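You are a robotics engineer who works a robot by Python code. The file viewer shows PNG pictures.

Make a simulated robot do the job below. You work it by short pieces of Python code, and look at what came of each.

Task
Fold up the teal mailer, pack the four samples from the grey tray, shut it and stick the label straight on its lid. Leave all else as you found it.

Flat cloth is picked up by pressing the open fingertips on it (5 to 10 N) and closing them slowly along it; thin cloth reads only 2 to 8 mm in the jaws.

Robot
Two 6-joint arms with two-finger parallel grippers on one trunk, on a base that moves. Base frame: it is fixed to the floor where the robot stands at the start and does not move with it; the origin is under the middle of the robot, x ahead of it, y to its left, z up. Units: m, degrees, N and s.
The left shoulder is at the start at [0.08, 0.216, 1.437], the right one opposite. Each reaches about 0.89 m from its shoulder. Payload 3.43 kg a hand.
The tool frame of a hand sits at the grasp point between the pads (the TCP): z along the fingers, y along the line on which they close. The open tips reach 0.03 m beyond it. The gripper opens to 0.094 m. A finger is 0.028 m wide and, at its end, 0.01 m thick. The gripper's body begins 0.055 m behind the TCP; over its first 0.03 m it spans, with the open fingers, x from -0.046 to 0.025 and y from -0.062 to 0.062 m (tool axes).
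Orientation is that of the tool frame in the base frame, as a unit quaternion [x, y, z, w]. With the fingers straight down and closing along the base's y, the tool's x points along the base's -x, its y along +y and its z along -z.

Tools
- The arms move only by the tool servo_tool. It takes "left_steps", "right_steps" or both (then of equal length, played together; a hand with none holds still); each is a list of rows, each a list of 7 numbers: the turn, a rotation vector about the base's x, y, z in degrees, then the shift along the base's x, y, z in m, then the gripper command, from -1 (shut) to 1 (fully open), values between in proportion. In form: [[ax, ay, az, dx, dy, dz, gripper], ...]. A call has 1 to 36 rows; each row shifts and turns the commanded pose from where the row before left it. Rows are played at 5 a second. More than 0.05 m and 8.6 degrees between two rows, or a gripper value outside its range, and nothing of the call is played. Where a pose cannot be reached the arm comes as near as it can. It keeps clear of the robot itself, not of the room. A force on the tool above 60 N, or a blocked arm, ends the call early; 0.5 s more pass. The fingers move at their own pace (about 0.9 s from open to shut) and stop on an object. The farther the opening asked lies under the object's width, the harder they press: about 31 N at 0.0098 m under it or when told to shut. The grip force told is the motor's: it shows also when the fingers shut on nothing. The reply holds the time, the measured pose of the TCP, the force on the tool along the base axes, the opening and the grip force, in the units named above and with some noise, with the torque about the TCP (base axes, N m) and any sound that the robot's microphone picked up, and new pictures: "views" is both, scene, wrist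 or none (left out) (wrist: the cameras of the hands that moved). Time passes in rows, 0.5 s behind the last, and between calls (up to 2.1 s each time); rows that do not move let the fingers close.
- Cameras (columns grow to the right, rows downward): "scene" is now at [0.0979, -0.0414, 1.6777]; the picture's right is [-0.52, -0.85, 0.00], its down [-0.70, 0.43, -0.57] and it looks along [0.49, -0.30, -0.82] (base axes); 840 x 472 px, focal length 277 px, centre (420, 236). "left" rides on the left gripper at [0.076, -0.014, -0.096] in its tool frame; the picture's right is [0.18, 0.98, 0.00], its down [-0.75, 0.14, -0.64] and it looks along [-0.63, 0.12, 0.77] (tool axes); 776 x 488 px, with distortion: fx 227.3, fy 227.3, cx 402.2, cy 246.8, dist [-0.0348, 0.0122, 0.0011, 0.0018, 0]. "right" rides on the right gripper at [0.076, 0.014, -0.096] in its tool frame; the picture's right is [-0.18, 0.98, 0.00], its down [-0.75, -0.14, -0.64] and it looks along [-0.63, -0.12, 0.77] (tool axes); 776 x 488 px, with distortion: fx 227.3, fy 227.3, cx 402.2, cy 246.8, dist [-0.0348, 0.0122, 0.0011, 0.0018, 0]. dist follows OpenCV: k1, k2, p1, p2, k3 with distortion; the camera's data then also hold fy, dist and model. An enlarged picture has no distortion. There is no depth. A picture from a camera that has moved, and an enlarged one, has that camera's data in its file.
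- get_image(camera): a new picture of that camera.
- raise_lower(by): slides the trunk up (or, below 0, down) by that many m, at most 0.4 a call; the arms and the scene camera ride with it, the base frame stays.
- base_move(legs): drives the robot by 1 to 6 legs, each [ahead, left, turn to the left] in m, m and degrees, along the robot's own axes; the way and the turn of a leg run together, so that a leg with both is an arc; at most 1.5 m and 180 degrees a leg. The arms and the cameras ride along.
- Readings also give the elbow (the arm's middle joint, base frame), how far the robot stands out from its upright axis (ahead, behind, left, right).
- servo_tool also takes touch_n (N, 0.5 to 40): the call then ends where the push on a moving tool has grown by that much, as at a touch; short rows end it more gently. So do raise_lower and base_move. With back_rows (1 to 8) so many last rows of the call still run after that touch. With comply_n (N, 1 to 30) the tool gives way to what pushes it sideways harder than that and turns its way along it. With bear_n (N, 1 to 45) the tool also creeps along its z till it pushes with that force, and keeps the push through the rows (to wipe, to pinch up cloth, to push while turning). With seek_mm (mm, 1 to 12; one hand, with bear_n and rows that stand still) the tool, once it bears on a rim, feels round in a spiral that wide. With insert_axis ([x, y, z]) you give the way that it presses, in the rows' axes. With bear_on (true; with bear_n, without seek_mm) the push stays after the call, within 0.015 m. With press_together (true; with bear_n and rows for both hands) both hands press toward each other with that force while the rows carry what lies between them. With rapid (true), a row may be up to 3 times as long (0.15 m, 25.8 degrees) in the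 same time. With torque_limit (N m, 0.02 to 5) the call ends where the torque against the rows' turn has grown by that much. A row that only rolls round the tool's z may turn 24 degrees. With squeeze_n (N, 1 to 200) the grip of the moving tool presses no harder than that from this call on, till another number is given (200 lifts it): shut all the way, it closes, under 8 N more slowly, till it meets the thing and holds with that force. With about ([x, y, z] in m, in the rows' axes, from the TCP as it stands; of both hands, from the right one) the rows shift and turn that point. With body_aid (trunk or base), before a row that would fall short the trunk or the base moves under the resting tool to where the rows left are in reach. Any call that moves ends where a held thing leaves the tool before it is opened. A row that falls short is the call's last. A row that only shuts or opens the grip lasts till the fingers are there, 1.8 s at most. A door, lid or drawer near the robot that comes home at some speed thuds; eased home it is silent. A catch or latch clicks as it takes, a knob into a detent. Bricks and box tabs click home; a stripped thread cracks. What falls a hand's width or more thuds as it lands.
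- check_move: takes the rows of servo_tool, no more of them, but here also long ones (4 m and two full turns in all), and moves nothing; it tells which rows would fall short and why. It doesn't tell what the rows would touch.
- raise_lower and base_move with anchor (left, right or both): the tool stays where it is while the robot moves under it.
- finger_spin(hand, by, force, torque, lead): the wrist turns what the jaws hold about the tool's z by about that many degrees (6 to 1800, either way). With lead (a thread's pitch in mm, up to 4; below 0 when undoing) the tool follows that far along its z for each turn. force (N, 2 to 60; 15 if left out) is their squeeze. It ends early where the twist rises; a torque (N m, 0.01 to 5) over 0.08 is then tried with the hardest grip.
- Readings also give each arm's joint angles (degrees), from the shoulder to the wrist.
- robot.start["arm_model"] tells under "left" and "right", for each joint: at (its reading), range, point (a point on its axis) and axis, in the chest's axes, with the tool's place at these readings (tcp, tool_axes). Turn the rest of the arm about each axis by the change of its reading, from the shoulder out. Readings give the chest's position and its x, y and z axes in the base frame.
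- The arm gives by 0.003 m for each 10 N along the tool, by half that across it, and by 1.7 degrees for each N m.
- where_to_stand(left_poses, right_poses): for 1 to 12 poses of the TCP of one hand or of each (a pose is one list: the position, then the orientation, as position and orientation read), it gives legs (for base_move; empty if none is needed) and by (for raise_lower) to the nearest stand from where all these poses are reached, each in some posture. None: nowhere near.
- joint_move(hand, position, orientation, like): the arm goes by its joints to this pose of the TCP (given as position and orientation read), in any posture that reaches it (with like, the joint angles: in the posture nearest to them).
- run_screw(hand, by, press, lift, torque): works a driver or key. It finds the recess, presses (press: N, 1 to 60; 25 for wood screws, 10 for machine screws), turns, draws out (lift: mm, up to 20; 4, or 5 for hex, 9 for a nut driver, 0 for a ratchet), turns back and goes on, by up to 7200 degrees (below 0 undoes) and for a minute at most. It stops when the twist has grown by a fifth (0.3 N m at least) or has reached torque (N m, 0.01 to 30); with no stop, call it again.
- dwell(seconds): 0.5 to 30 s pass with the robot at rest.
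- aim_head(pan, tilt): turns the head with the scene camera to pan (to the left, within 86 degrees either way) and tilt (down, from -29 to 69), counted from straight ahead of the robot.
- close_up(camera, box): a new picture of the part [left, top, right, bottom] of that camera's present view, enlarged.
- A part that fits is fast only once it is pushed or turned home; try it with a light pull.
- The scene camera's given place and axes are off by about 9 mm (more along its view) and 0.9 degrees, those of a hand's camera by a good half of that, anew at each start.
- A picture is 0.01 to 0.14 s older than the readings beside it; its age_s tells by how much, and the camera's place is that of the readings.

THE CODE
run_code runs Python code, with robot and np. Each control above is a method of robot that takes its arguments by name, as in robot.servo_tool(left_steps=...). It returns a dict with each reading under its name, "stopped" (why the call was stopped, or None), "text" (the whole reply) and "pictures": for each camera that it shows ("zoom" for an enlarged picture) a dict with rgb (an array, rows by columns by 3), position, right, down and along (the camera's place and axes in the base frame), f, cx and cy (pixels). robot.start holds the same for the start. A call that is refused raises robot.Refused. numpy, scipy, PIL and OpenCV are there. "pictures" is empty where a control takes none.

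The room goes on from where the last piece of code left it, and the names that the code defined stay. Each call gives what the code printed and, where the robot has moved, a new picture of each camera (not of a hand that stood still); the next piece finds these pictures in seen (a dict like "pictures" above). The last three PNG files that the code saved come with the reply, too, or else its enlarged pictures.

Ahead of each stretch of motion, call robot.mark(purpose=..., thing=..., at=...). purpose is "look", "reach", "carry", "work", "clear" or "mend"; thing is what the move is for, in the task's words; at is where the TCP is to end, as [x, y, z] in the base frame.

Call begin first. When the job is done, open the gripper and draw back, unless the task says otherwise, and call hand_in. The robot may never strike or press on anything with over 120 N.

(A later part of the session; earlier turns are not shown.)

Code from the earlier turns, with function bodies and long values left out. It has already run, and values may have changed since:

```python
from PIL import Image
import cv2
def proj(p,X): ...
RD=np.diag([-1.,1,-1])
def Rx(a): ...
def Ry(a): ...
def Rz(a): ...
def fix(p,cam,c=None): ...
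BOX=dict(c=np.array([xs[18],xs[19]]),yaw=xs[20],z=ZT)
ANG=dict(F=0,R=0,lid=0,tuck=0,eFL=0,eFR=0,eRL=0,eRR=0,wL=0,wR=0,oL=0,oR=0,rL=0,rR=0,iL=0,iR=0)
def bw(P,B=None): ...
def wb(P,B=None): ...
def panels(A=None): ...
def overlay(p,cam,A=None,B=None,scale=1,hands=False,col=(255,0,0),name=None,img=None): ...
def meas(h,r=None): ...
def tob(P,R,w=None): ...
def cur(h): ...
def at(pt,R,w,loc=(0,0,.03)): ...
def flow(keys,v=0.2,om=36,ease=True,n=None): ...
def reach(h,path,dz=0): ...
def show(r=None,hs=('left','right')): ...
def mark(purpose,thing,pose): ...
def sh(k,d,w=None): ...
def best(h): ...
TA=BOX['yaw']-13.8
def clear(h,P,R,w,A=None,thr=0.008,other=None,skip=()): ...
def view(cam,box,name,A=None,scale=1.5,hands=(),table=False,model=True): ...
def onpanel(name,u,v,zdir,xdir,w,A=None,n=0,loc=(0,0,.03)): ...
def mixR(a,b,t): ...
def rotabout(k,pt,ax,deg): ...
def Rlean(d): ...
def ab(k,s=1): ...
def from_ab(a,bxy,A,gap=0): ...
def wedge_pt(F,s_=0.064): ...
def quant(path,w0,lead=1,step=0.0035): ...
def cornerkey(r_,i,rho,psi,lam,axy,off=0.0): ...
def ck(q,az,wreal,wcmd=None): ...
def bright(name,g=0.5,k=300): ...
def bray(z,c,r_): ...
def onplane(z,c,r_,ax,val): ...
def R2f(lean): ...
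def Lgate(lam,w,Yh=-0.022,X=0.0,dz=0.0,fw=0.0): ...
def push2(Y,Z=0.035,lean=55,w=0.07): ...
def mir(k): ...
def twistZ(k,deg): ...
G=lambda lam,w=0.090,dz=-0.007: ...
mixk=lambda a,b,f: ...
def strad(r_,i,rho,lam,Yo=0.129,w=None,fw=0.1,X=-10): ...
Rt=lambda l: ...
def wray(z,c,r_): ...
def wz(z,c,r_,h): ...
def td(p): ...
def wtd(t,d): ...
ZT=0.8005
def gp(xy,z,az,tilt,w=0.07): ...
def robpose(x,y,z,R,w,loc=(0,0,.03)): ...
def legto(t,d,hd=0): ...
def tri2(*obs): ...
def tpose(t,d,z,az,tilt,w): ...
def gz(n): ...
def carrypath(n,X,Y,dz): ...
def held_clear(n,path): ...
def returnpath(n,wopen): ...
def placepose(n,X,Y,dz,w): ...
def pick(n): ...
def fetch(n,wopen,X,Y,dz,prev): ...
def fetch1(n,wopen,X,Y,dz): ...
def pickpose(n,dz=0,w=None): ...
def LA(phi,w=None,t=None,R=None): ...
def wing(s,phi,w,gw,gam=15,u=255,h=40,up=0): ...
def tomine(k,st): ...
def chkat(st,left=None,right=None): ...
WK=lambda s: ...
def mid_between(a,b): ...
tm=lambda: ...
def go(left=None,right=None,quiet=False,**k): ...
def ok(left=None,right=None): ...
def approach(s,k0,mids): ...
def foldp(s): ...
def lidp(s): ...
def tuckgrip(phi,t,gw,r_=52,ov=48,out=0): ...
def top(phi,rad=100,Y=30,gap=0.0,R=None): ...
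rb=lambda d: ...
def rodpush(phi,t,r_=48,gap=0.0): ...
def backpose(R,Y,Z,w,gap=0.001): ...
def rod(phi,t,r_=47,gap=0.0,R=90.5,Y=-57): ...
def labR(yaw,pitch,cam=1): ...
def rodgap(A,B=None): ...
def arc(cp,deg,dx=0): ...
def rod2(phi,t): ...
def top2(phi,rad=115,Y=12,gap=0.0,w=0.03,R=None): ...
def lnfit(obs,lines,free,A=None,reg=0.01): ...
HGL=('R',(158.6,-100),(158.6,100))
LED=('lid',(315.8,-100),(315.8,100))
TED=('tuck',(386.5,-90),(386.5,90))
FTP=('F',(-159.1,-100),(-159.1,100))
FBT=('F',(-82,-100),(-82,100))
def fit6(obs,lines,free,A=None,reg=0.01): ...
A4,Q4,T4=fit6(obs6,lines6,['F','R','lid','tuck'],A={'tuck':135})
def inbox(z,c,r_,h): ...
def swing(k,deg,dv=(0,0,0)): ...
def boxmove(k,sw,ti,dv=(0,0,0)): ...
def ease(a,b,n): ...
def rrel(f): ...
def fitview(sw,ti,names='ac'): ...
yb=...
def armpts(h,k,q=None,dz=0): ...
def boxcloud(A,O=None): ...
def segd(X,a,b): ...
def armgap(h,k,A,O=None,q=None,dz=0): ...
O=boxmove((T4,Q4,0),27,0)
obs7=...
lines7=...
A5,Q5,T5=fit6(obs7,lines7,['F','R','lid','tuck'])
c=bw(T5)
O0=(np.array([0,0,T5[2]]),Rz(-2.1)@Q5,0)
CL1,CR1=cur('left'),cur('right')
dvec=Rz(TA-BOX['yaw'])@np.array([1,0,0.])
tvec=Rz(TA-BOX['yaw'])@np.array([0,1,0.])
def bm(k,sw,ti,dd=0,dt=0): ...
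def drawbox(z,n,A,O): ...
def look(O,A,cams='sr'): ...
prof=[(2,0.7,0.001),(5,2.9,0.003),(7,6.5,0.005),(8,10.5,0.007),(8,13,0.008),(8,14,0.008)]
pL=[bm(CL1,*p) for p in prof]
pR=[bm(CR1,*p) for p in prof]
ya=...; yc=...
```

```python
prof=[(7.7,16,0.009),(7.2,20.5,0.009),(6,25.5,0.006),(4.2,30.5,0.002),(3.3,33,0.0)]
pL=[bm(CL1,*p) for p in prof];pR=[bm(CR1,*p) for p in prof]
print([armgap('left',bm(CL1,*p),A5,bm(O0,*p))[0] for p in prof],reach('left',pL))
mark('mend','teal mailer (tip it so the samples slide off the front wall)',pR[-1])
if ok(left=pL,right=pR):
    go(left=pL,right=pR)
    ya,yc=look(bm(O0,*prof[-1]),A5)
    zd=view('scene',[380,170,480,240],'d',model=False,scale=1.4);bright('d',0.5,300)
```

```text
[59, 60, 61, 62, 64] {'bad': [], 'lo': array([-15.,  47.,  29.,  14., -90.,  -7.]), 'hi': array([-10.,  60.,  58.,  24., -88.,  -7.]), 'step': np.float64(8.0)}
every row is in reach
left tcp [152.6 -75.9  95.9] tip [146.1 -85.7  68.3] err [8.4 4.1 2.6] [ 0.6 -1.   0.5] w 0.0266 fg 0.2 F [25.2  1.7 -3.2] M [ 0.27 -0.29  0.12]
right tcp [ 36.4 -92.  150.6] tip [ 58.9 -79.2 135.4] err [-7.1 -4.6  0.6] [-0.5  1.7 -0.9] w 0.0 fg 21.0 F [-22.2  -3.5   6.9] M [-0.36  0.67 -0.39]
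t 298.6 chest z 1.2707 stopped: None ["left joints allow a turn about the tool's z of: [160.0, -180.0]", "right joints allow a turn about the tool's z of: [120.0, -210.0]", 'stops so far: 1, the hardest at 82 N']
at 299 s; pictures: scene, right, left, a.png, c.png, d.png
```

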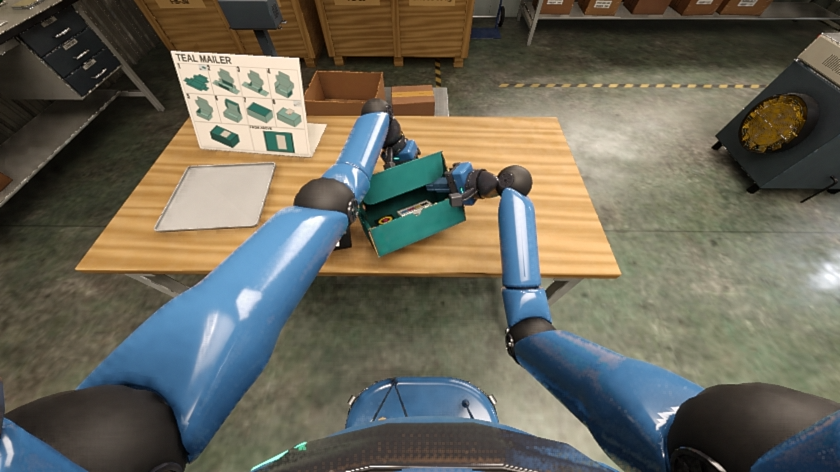

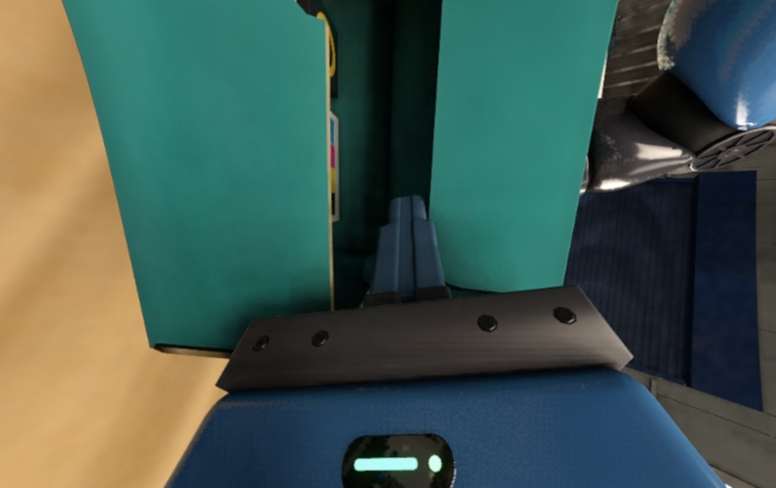

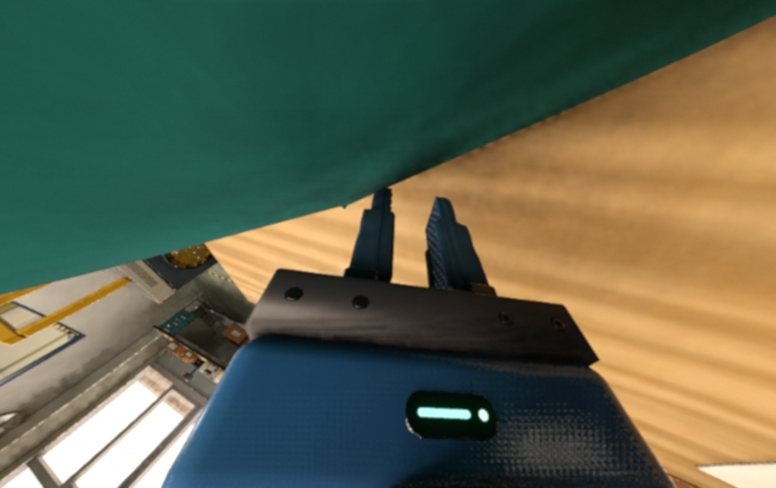

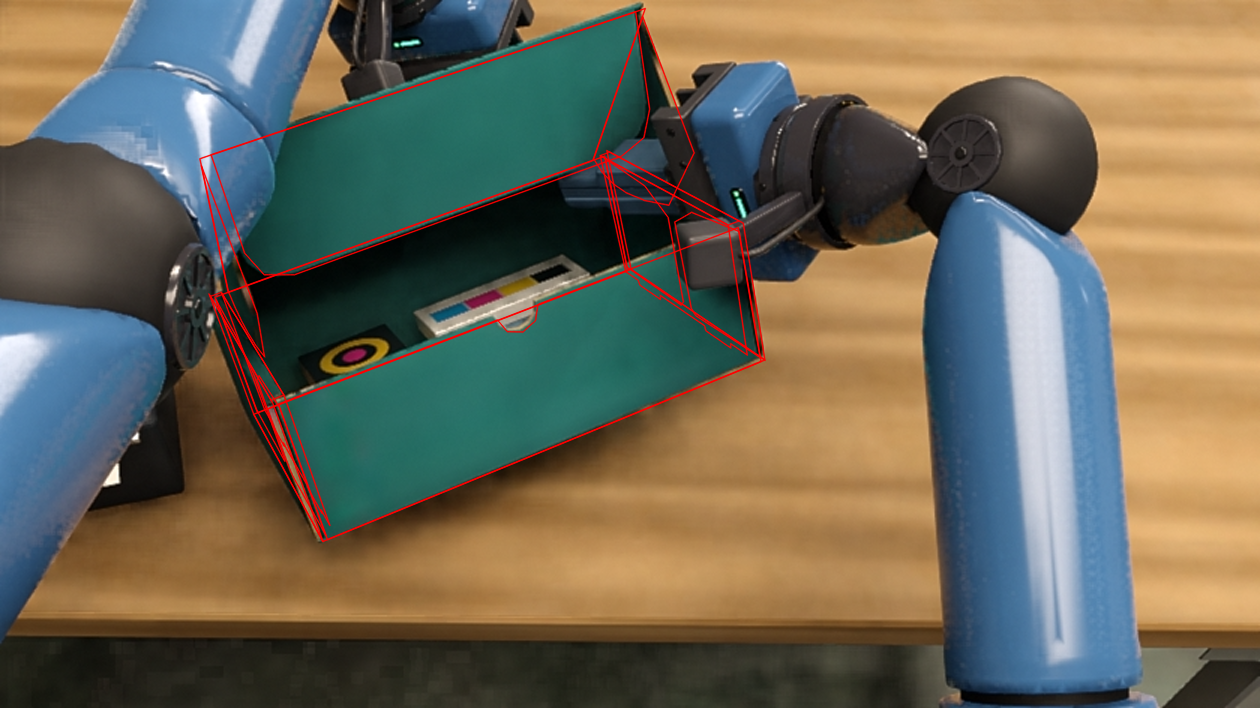

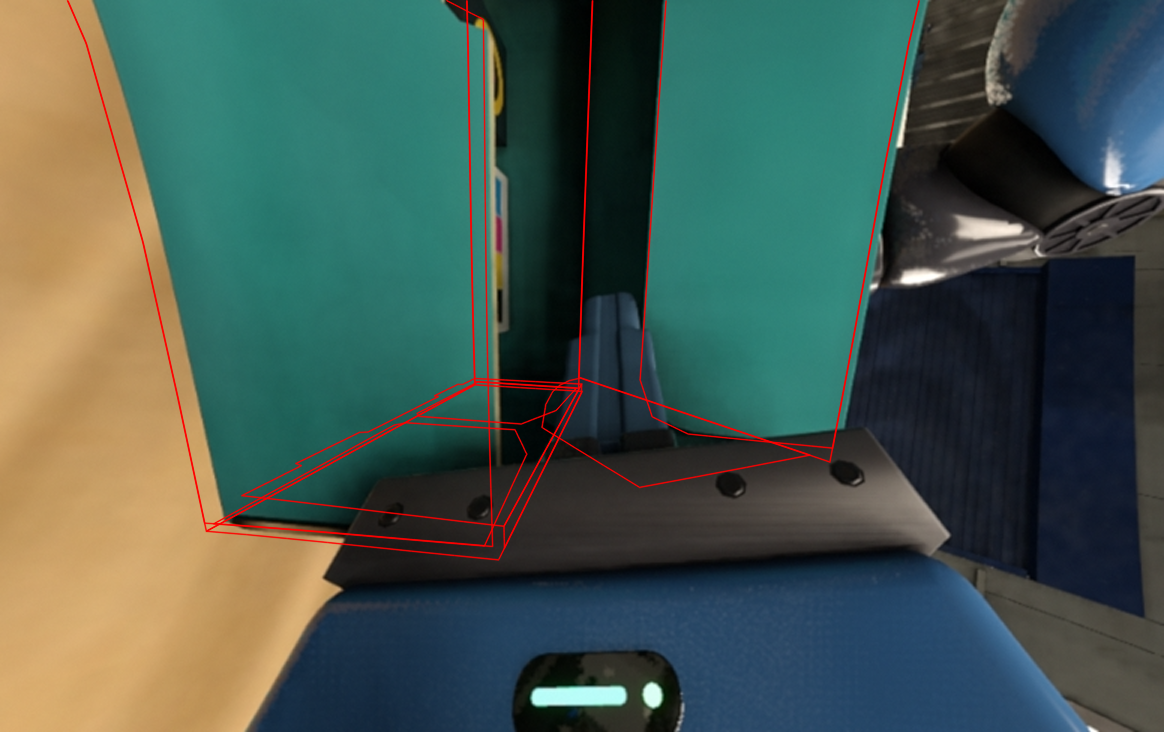

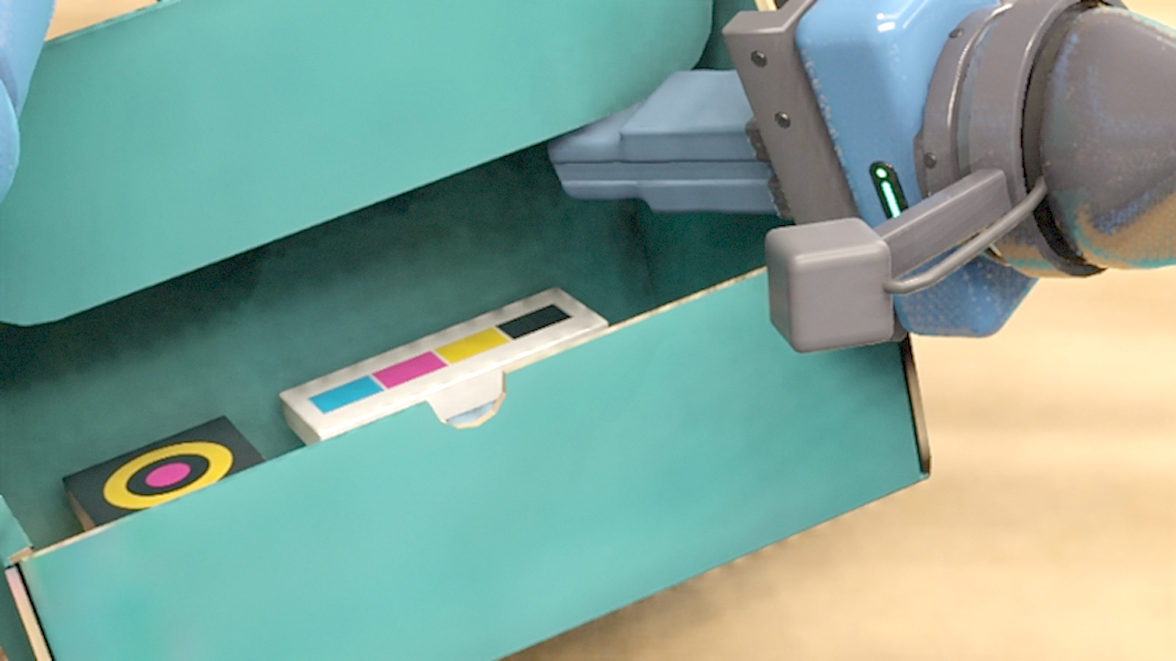

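```python
prof=[(4.2,30.5,0.002,0),(6.2,25,0.006,0),(8.5,19,0.008,0),(11,13,0.007,0.001),(14.5,8,0.003,0.003),(18,4.6,-0.002,0.006),(21.5,3.1,-0.007,0.009),(23,2.9,-0.009,0.01)]
pL=[bm(CL1,*p) for p in prof];pR=[bm(CR1,*p) for p in prof]
print([armgap('left',bm(CL1,*p),A5,bm(O0,*p))[0] for p in prof],reach('left',pL),td(bw(bm(O0,*prof[-1])[0])))
mark('mend','teal mailer (set it level and square)',pR[-1])
if ok(left=pL,right=pR):
    go(left=pL,right=pR)
    OE=bm(O0,*prof[-1]);ya,yb,yc=look(OE,A5,'slr')
```

```text
[62, 61, 62, 64, 69, 74, 77, 78] {'bad': [], 'lo': array([-20.,  41.,  34.,  10., -90., -20.]), 'hi': array([-11.,  58.,  69.,  23., -86.,  -7.]), 'step': np.float64(9.0)} [0.5591 0.1543]
every row is in reach
left tcp [  99.8 -121.6  116.7] tip [ 103.9 -134.4   89.9] err [6.8 2.8 7. ] [-0.2 -1.2  0.6] w 0.0275 fg 0.1 F [18.5  1.   9.8] M [ 0.14 -0.16 -0.11]
right tcp [-25.7 -93.4 105. ] tip [  4.1 -90.5 102.7] err [-7.6 -1.7 -3.5] [-0.   1.6 -0.5] w 0.0 fg 20.6 F [-17.3  -0.8  -0.6] M [ 0.02  0.58 -0.28]
t 300.7 chest z 1.2717 stopped: None ["left joints allow a turn about the tool's z of: [150.0, -190.0]", "right joints allow a turn about the tool's z of: [160.0, -180.0]", 'stops so far: 1, the hardest at 82 N']
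at 301 s; pictures: scene, right, left, a.png, b.png, c.png
```

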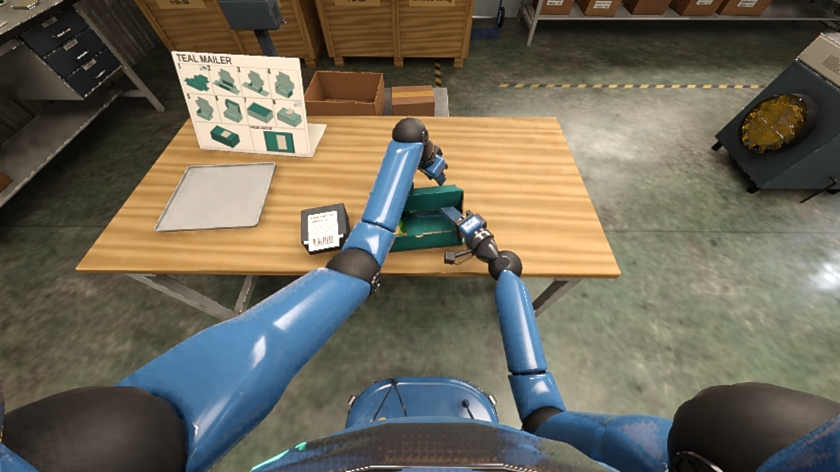

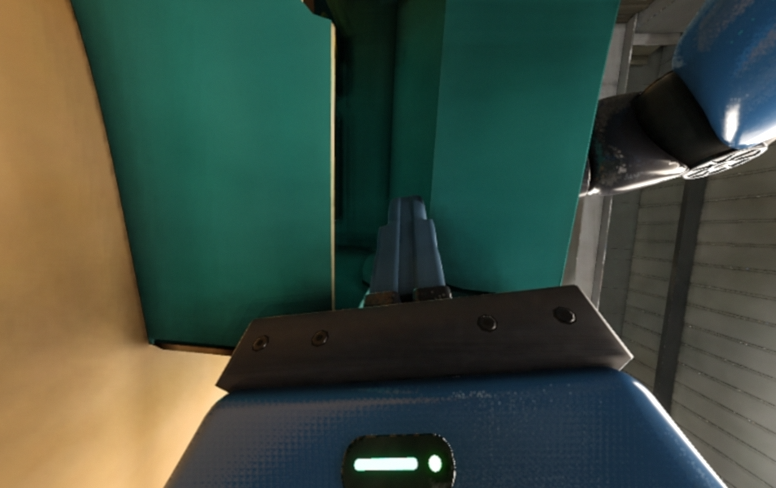

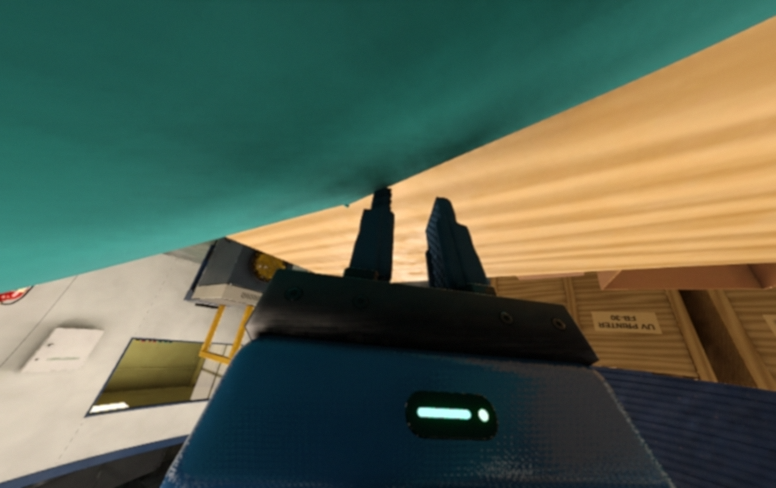

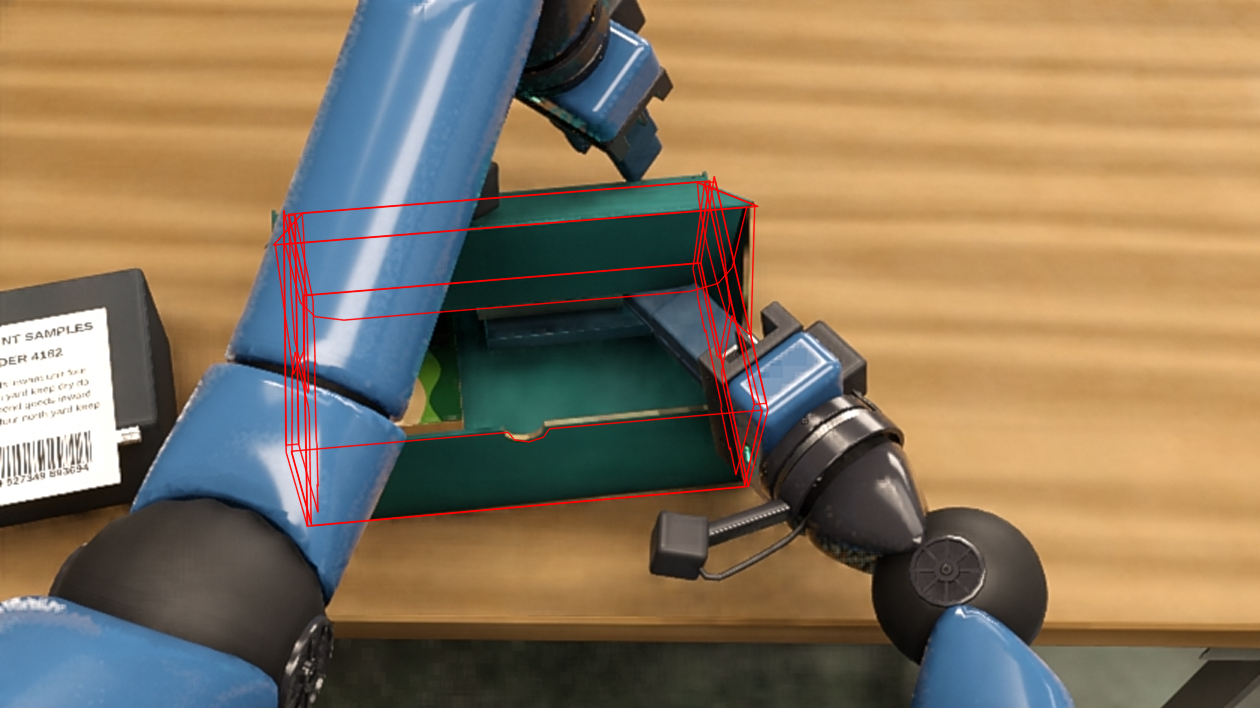

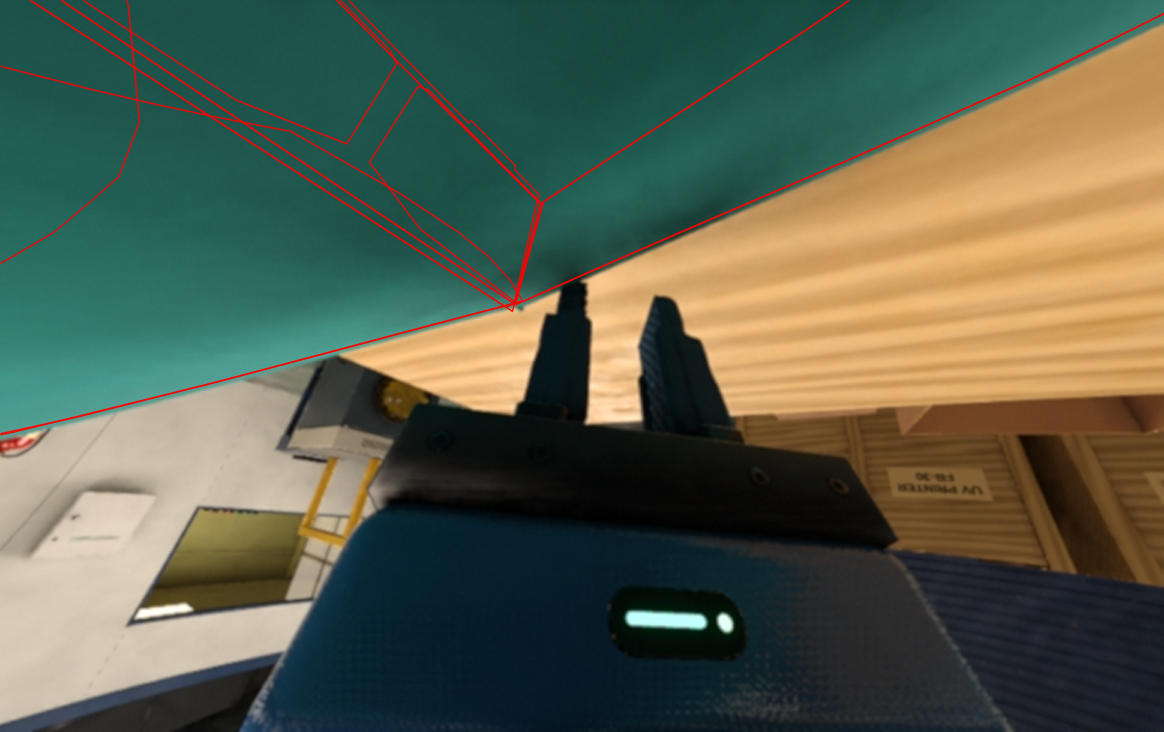

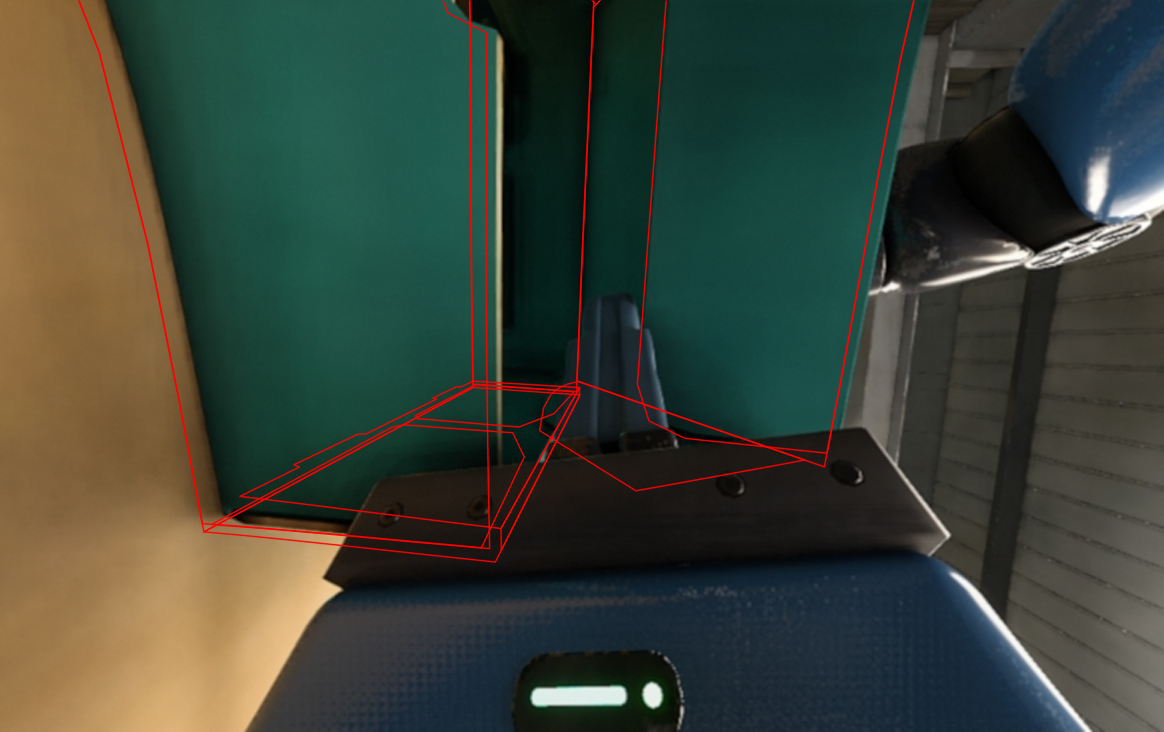

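```python
c=bw(OE[0]);BOX.update(c=c[:2],yaw=BOX['yaw']-23)
obs8=[(ya,274,212,'oL',82,204.3),(ya,756,204,'lid',315.8,-114.9),(ya,524,438,'F',-148.3,0),(ya,706,173,'oR',82,-204.3),(ya,744,485,'oR',-82,-125.2),
(yc,222,514,'F',-82,-122.8),(yc,500,37,'F',-159.1,-10.8),(yb,521,309,'oR',82,-204.3)]
lines8=[(yb,1164,22)+HGL,(yb,600,270)+HGL,(yc,594,40)+HGL,(yc,583,280)+HGL,(yc,929,5)+LED,(yc,843,420)+LED,(yc,668,5)+TED,(yc,647,320)+TED,(yc,500,100)+FTP,(yc,499,450)+FTP,(yc,110,10)+FBT,(yc,213,470)+FBT,(ya,500,305)+TED,(ya,400,515)+FBT,(yb,5,435,'lid',(158.6,-114.9),(315.8,-114.9))]
A6,Q6,T6=fit6(obs8,lines8,['F','R','lid','tuck'])
A6,B6=lnfit(obs8,lines8,['x','y','yaw','F','R','lid','tuck'],A=A6)
BOX.update(B6);ANG.update(A6);print(BOX,td(np.r_[BOX['c'],ZT]));show()
print(cur('left')[1].round(2),cur('right')[1].round(2))
res=[]
for tilt in (3,6,9):
  for lam in (0,8,15):
    for Y in (-0.06,-0.045):
        R=Rx(-lam)@Ry(-tilt)@Rz(-90)@RD
        k=backpose(R,Y,0.056,0.0)
        rr=reach('left',[cur('left'),sh(k,(0.015,0,0.01)),k])
        c=clear('left',*k,A=LA(45,89,95),thr=0.03);c={a:b for a,b in c.items() if a.startswith(('cam','body'))}
        print(tilt,lam,Y,c,rr['bad'],rr['lo'][2])
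```

```text
T [-0.2  3.4  1.3] rot [0.1 0.1 1. ] {'F': 92.4, 'R': 92.0, 'lid': 45.1, 'tuck': 139.7} res [1.2 1.  0.7 0.3 1.8 1.4 1.  2. ] [-1.5 -0.6  0.7  0.1 -0.9 -1.7  1.3 -0.4  0.1  0.2 -1.2 -0.9 -0.1 -1.1 -0.3]
{'x': 1.6, 'y': 2.9, 'yaw': 0.9, 'F': 92.9, 'R': 92.5, 'lid': 44.0, 'tuck': 139.6} res [1.5 1.2 1.  0.2 1.8 1.9 0.6 1.6] [-2.1 -1.2 -0.5 -0.9 -1.8 -2.2  0.9 -0.6 -0.7 -0.6 -1.3 -1.1 -0.  -0.9 -0.6]
{'c': array([ 0.6376, -0.2   ]), 'yaw': np.float64(-13.75252883178775), 'z': 0.8005} [0.5623 0.1548]
left tcp [ 90.  -66.3 116.7] tip [ 98.7 -76.6  89.9] err [5.2 5.2 7. ] [ 0.2 -1.2  0.6] w 0.0275 fg 0.1 F [16.8  7.9  9.8] M [ 0.19 -0.1  -0.11]
right tcp [-36.8 -87.5 105. ] tip [-10.3 -73.5 102.7] err [-6.4 -4.5 -3.5] [-0.6  1.5 -0.5] w 0.0 fg 20.6 F [-15.7  -7.2  -0.6] M [-0.21  0.55 -0.28]
t 300.7 chest z 1.2717 stopped: None ["left joints allow a turn about the tool's z of: [150.0, -190.0]", "right joints allow a turn about the tool's z of: [160.0, -180.0]", 'stops so far: 1, the hardest at 82 N']
[[-0.61  0.75  0.27]
 [ 0.66  0.66 -0.35]
 [-0.44 -0.04 -0.9 ]] [[-0.47 -0.05  0.88]
 [ 0.86  0.2   0.47]
 [-0.2   0.98 -0.05]]
3 0 -0.06 {'body-lid': 3.6, 'body-wR': 29.1} [(1, 5.1)] 18.0
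3 0 -0.045 {'body-lid': 3.6} [] 21.0
3 8 -0.06 {'body-lid': 4.2} [] 25.0
3 8 -0.045 {'body-lid': 4.2} [] 33.0
3 15 -0.06 {'body-lid': 0.8, 'cam-lid': 28.6} [] 36.0
3 15 -0.045 {'body-lid': 0.8, 'cam-lid': 28.6} [] 40.0
6 0 -0.06 {'body-lid': -1.1, 'body-wR': 28.7} [] 25.0
6 0 -0.045 {'body-lid': -1.1} [] 33.0
6 8 -0.06 {'body-lid': -0.4} [] 35.0
6 8 -0.045 {'body-lid': -0.4} [] 40.0
6 15 -0.06 {'body-lid': -1.0, 'cam-lid': 24.0} [] 42.0
6 15 -0.045 {'body-lid': -1.0, 'cam-lid': 24.0} [] 46.0
9 0 -0.06 {'body-lid': -0.4, 'body-wR': 28.7} [] 31.0
9 0 -0.045 {'body-lid': -0.4} [] 37.0
9 8 -0.06 {'body-lid': -1.1, 'cam-lid': 29.5} [] 42.0
9 8 -0.045 {'body-lid': -1.1, 'cam-lid': 29.5} [] 46.0
9 15 -0.06 {'body-lid': -1.1, 'cam-lid': 19.2} [] 48.0
9 15 -0.045 {'body-lid': -1.1, 'cam-lid': 19.2} [] 51.0
at 301 s; pictures: none, as the robot has not moved
```

```python
RBK=Rx(-9)@Ry(-3)@Rz(-90)@RD
KB2=backpose(RBK,-0.048,0.056,0.0,gap=0.0)
cL,cR=cur('left'),cur('right')
KW_=sh(KB2,(0.016,0,0.0))
pL=flow([cL,sh(cL,(0.014,0.004,0.006)),(cL[0]+[0.030,0.012,0.004],mixR(cL[1],RBK,.3),0.02),(KW_[0]+[0.002,-0.004,0.012],mixR(cL[1],RBK,.8),0.005),KW_],v=0.09,n=12)
zR=cR[1][:,2]
PRE=tuckgrip(47,95,0.010,r_=55,ov=0,out=0.03)
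def tipk(k): return k[0]+k[1][:,2]*.03
k1=sh(cR,-zR*0.035+[0,0,-0.004]);k2=at((-0.075,-0.108,0.101),mixR(cR[1],PRE[1],.2),0.0);k3=at((-0.085,-0.14,0.118),mixR(cR[1],PRE[1],.62),0.006)
pR=flow([cR,k1,k2,k3,PRE],v=0.1)
print(len(pL),len(pR),tipk(PRE),reach('left',pL),reach('right',pR))
for i,k in enumerate(pR): print((tipk(k)*1e3).round(),clear('right',*k,A=LA(46.5,89,95 if i>3 else 139),thr=0.008))
for k in pL: print((tipk(k)*1e3).round(),clear('left',*k,A=LA(46.5,89,95),thr=0.012),armgap('left',k,LA(46.5,89,95))[:2])
ok(left=quant(pL,cL[2],lead=0),right=quant(pR,0,lead=0))
```

```text
12 15 [-0.0675 -0.1395  0.1417] {'bad': [], 'lo': array([-19.,  42.,  30.,   7., -87., -66.]), 'hi': array([-17.,  60.,  66.,  12., -84., -21.]), 'step': np.float64(5.0)} {'bad': [], 'lo': array([  -5.,  -11.,   67.,   70., -113.,  -49.]), 'hi': array([ 20.,  26., 107.,  94., -32.,   9.]), 'step': np.float64(9.0)}
[-11. -72. 107.] {'fp-tuck': -1.2, 'fp-wR': 2.4, 'fm-tuck': 5.9, 'fm-wR': 3.3, 'body-F': 2.6, 'body-eFR': 3.1, 'body-oR': -1.2, 'body-rR': 2.9, 'body-iR': 5.2}
[-27. -80. 106.] {'fp-tuck': -1.2, 'fp-wR': 3.1, 'fm-tuck': 7.9, 'fm-wR': 4.2}
[-43. -89. 104.] {'fp-wR': 3.2, 'fm-wR': 4.8}
[-62. -98. 102.] {'fp-wR': 5.7, 'fm-wR': 7.7, 'fm-rR': 7.4}
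[ -74. -107.  101.] {}
[ -77. -115.  102.] {}
[ -78. -123.  105.] {}
[ -81. -132.  109.] {}
[ -83. -138.  114.] {}
[ -85. -140.  118.] {}
[ -85. -140.  122.] {}
[ -82. -140.  127.] {}
[ -77. -140.  133.] {}
[ -71. -140.  139.] {}
[ -67. -140.  142.] {}
[ 98. -81.  86.] {'fm-R': 2.8, 'fm-lid': -1.2, 'body-lid': 7.0, 'cam-lid': -1.1, 'cam-tuck': 2.6} (79, 'fore-lid')
[107. -78.  89.] {'fm-R': 5.6, 'fm-lid': 2.1, 'cam-lid': -1.2, 'cam-tuck': 10.9} (81, 'fore-tuck')
[114. -75.  88.] {'fm-R': 6.9, 'fm-lid': 6.6, 'cam-lid': -1.1} (83, 'fore-lid')
[119. -71.  87.] {'cam-lid': 9.1} (86, 'fore-tuck')
[120. -68.  85.] {} (89, 'fore-tuck')
[120. -65.  83.] {} (91, 'fore-tuck')
[119. -62.  80.] {} (93, 'fore-tuck')
[119. -58.  76.] {} (94, 'fore-lid')
[118. -55.  71.] {} (97, 'fore-lid')
[117. -52.  66.] {} (99, 'fore-tuck')
[116. -49.  59.] {} (100, 'fore-tuck')
[115. -48.  56.] {} (101, 'fore-lid')
every row is in reach
at 301 s; pictures: scene
```

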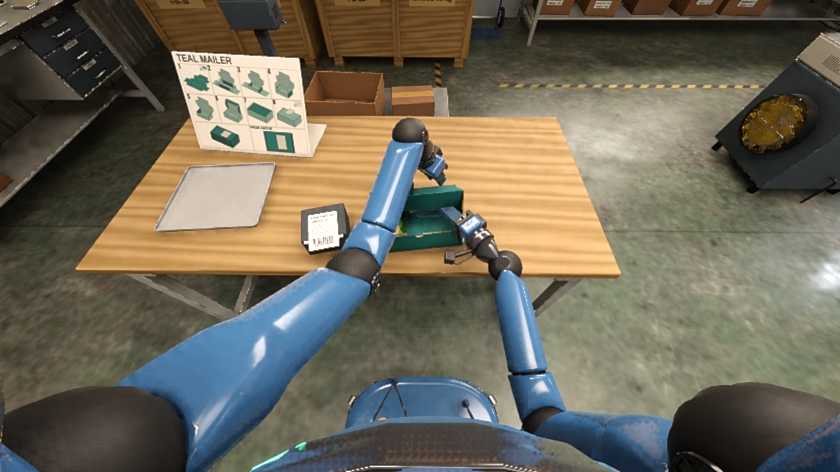

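```python
def tg(phi,t,gw,r_=55,ov=18,ga=0):
    g=np.radians(ga)
    return onpanel('tuck',315.8+r_,-(109.5-ov),(-np.sin(g),np.cos(g),0),(1,0,0),gw,LA(phi,89,t),loc=(0,0,.03))
for ga in (0,10,20,30):
  for phis in ((47,50,55,59,59),(47,55,65,70,59)):
    pth=[cR,k2,k3,tg(47,95,0.01,ov=-30,ga=ga)]+[tg(p,t,0.01,ga=ga) for p,t in zip(phis,(95,70,45,18,62))]
    rr=reach('right',flow(pth));print(ga,phis,rr['bad'][:3],rr['lo'],rr['hi'])
  print('   ',clear('right',*tg(47,95,0.007,ga=ga),A=LA(47,89,95),thr=0.012))
```

```text
0 (47, 50, 55, 59, 59) [] [  -2.  -10.   67.   76. -113.  -49.] [ 20.  26. 105.  95. -36.  24.]
0 (47, 55, 65, 70, 59) [] [  -2.  -10.   68.   76. -112.  -48.] [ 20.  25. 105.  94. -36.   9.]
    {'fp-tuck': 2.3, 'fm-tuck': 2.3, 'fm-wR': -0.4}
10 (47, 50, 55, 59, 59) [] [  -2.  -10.   68.   76. -107.  -49.] [ 20.  22. 105.  98. -36.  27.]
10 (47, 55, 65, 70, 59) [] [  -2.  -10.   69.   76. -106.  -49.] [ 20.  21. 105.  98. -36.  10.]
    {'fp-tuck': 2.3, 'fm-tuck': 2.3, 'fm-wR': 0.9}
20 (47, 50, 55, 59, 59) [] [  -2.  -10.   68.   76. -102.  -51.] [ 20.  18. 105. 105. -36.  29.]
20 (47, 55, 65, 70, 59) [] [  -2.  -10.   69.   76. -101.  -51.] [ 20.  17. 105. 105. -36.  11.]
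    {'fp-tuck': 2.3, 'fm-tuck': 2.3, 'fm-wR': 2.0}
30 (47, 50, 55, 59, 59) [] [ -2. -10.  69.  76. -96. -55.] [ 20.  14. 113. 113. -36.  32.]
30 (47, 55, 65, 70, 59) [] [ -2. -10.  70.  76. -95. -55.] [ 20.  14. 107. 113. -36.  12.]
    {'fp-tuck': 2.3, 'fm-tuck': 2.3, 'fm-wR': 2.6, 'body-table': -14.5, 'cam-table': 6.4}
at 301 s; pictures: none, as the robot has not moved
```

```python
PRE=tg(47,95,0.010,ov=-28,ga=12)
k2=at((-0.075,-0.108,0.101),mixR(cR[1],PRE[1],.2),0.0);k3=at((-0.083,-0.138,0.118),mixR(cR[1],PRE[1],.62),0.006)
pR=[sh(cR,-zR*0.003),sh(cR,-zR*0.008+[0,0,-0.002])];pR+=flow([pR[-1],k1,k2,k3,PRE],v=0.1)
for i,k in enumerate(pR[5:]): print((tipk(k)*1e3).round(),clear('right',*k,A=LA(46.5,89,95),thr=0.008))
mark('clear','teal mailer',PRE)
L_=quant(pL,cL[2],lead=0);R_=quant(pR,0,lead=0)
if ok(left=L_,right=R_):
    go(left=L_,right=R_)
    Ax=LA(46.5,89,95)
    za=view('scene',[380,165,500,265],'a',A=Ax,scale=1.4)
    zb=view('left',None,'b',A=Ax,scale=1.5)
    zc=view('right',[200,40,620,304],'c',A=Ax,scale=1.5)
```

```text
[ -71. -103.  101.] {}
[ -76. -112.  102.] {}
[ -78. -121.  105.] {}
[ -80. -130.  110.] {}
[ -82. -136.  115.] {}
[ -83. -138.  119.] {}
[ -82. -138.  125.] {}
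[ -77. -138.  131.] {}
[ -71. -138.  138.] {}
[ -67. -138.  142.] {}
every row is in reach
left tcp [111.8 -41.7  85.2] tip [113.5 -46.5  55.6] err [-1.4  1.6 -0.4] [-0.1 -0.2  0.2] w 0.0 fg 24.4 F [0.  0.2 0.7] M [-0.   -0.03 -0.01]
right tcp [ -70.3 -166.4  135. ] tip [ -66.3 -137.   139.8] err [ 1.   0.5 -1.8] [-0.2  0.5 -0.3] w 0.009 fg 0.0 F [-0.4 -0.8 -0.1] M [-0.01  0.02  0.  ]
t 304.2 chest z 1.2718 stopped: None ["left joints allow a turn about the tool's z of: [100.0, -230.0]", "right joints allow a turn about the tool's z of: [220.0, -120.0]", 'stops so far: 1, the hardest at 82 N']
at 304 s; pictures: scene, right, left, a.png, b.png, c.png
```

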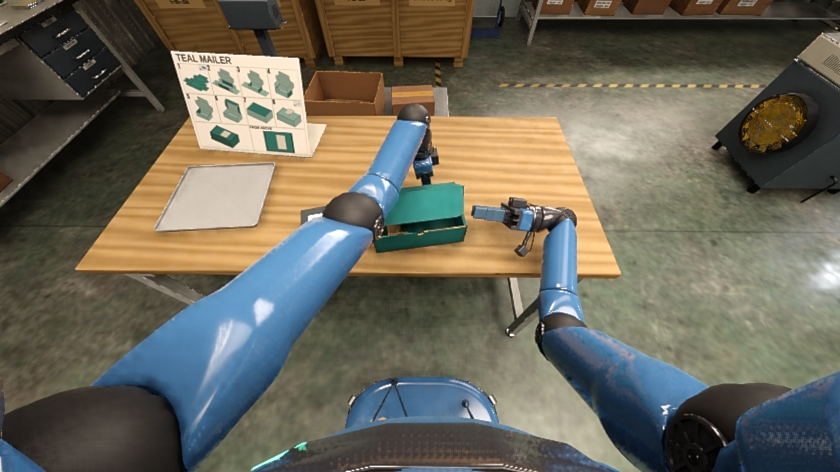

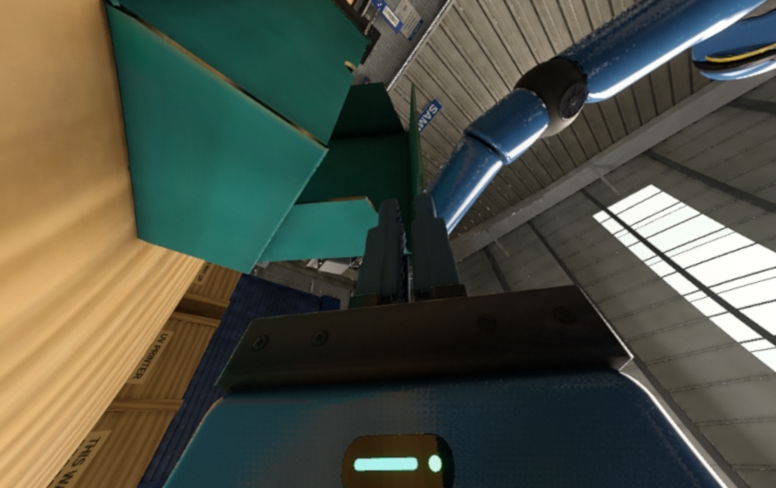

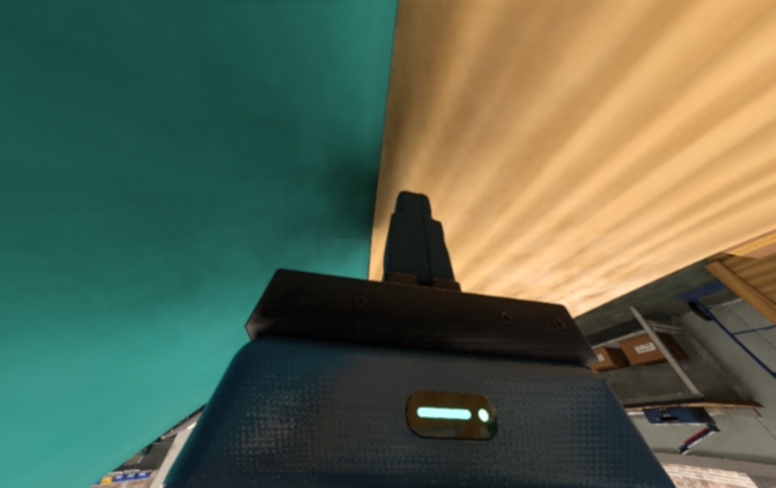

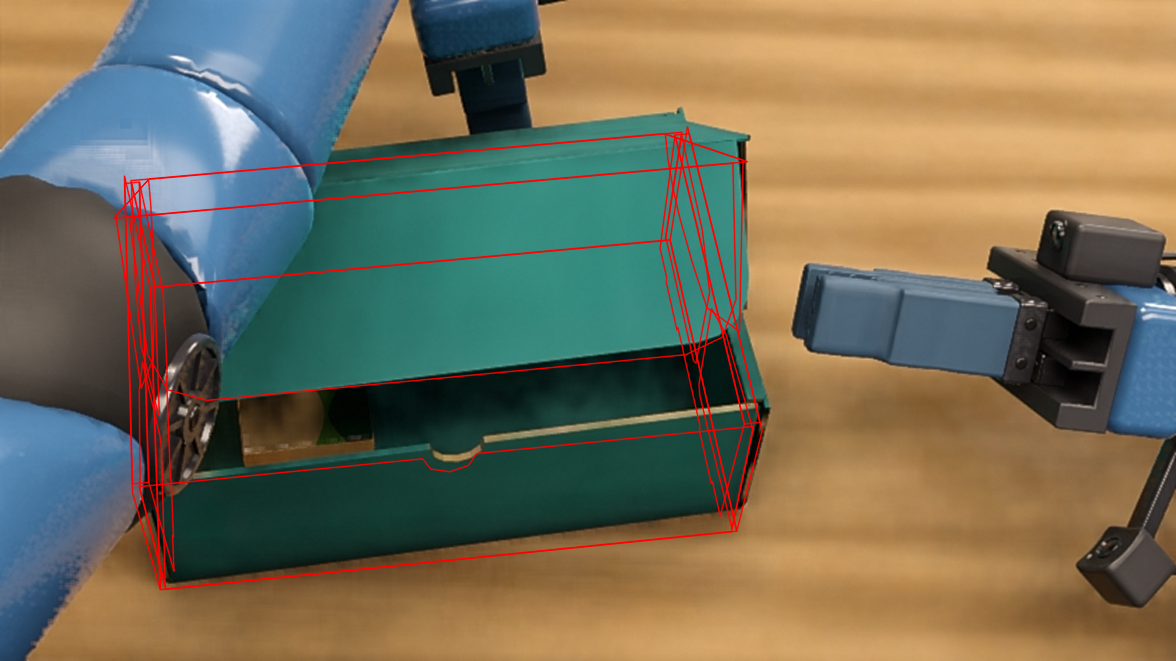

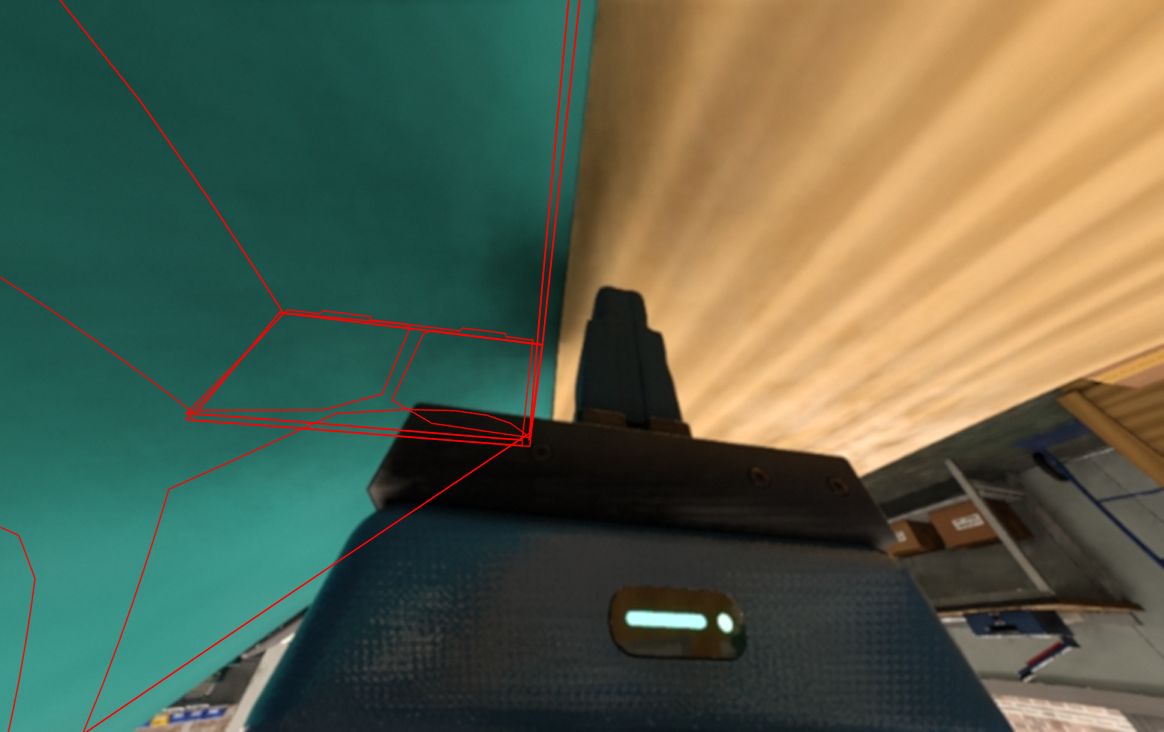

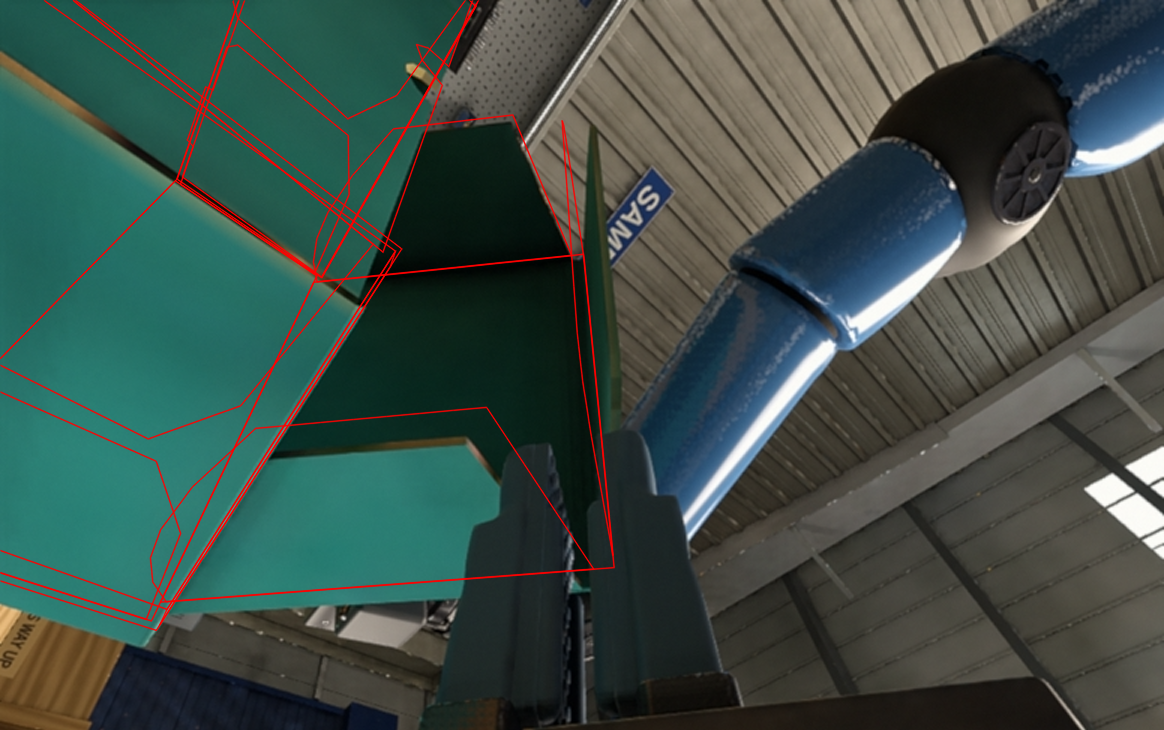

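```python
obs9=[(za,681,108,'oR',82,-204.3),(za,749,136,'lid',315.8,-114.9),(za,769,409,'oR',-82,-204.3),(za,745,506,'oR',-82,-125.2),(za,167,582,'oL',-82,125.2),(za,455,459,'F',-148.3,0),
(zc,361,308,'oR',-82,-204.3),(zc,146,647,'oR',82,-204.3),(zc,468,441,'wR',286,-183),(zc,513,123,'wL',286,183),(zc,577,258,'lid',315.8,114.9),(zc,592,125,'tuck',386.5,92)]
lines9=[(za,500,368)+TED,(za,300,392)+TED,(za,400,552)+FBT,(zb,594,5)+HGL,(zb,553,400)+HGL,(zc,617,350)+TED,(za,600,424)+FTP]
A7,B7=lnfit(obs9,lines9,['x','y','yaw','F','R','lid','tuck'],A=LA(46.5,89,88))
BOX.update(B7);ANG.update(A7);print(BOX,td(np.r_[BOX['c'],ZT]));show()
for z,n in ((za,'a'),(zc,'c')):
    im=overlay(z,z['cam'],A=A7,scale=z['scale']);Image.fromarray(im).save(n+'.png')
```

```text
{'x': 6.7, 'y': -3.7, 'yaw': 1.8, 'F': 91.8, 'R': 91.6, 'lid': 44.9, 'tuck': 81.7} res [0.1 1.7 1.4 1.7 1.6 1.7 1.3 1.7 1.2 1.8 2.2 0.8] [ 1.2  1.   0.2 -0.4 -1.1 -0.6 -0.3]
{'c': array([ 0.6443, -0.2037]), 'yaw': np.float64(-11.92612870901717), 'z': 0.8005} [0.5613 0.1623]
left tcp [103.1 -43.   85.2] tip [104.6 -47.8  55.6] err [-1.4  1.6 -0.4] [-0.1 -0.2  0.2] w 0.0 fg 24.4 F [0.1 0.2 0.7] M [-0.   -0.03 -0.01]
right tcp [ -82.9 -161.8  135. ] tip [ -77.9 -132.6  139.8] err [ 1.1  0.4 -1.8] [-0.2  0.5 -0.3] w 0.009 fg 0.0 F [-0.4 -0.8 -0.1] M [-0.01  0.02  0.  ]
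t 304.2 chest z 1.2718 stopped: None ["left joints allow a turn about the tool's z of: [100.0, -230.0]", "right joints allow a turn about the tool's z of: [220.0, -120.0]", 'stops so far: 1, the hardest at 82 N']
at 304 s; pictures: a.png, c.png
```

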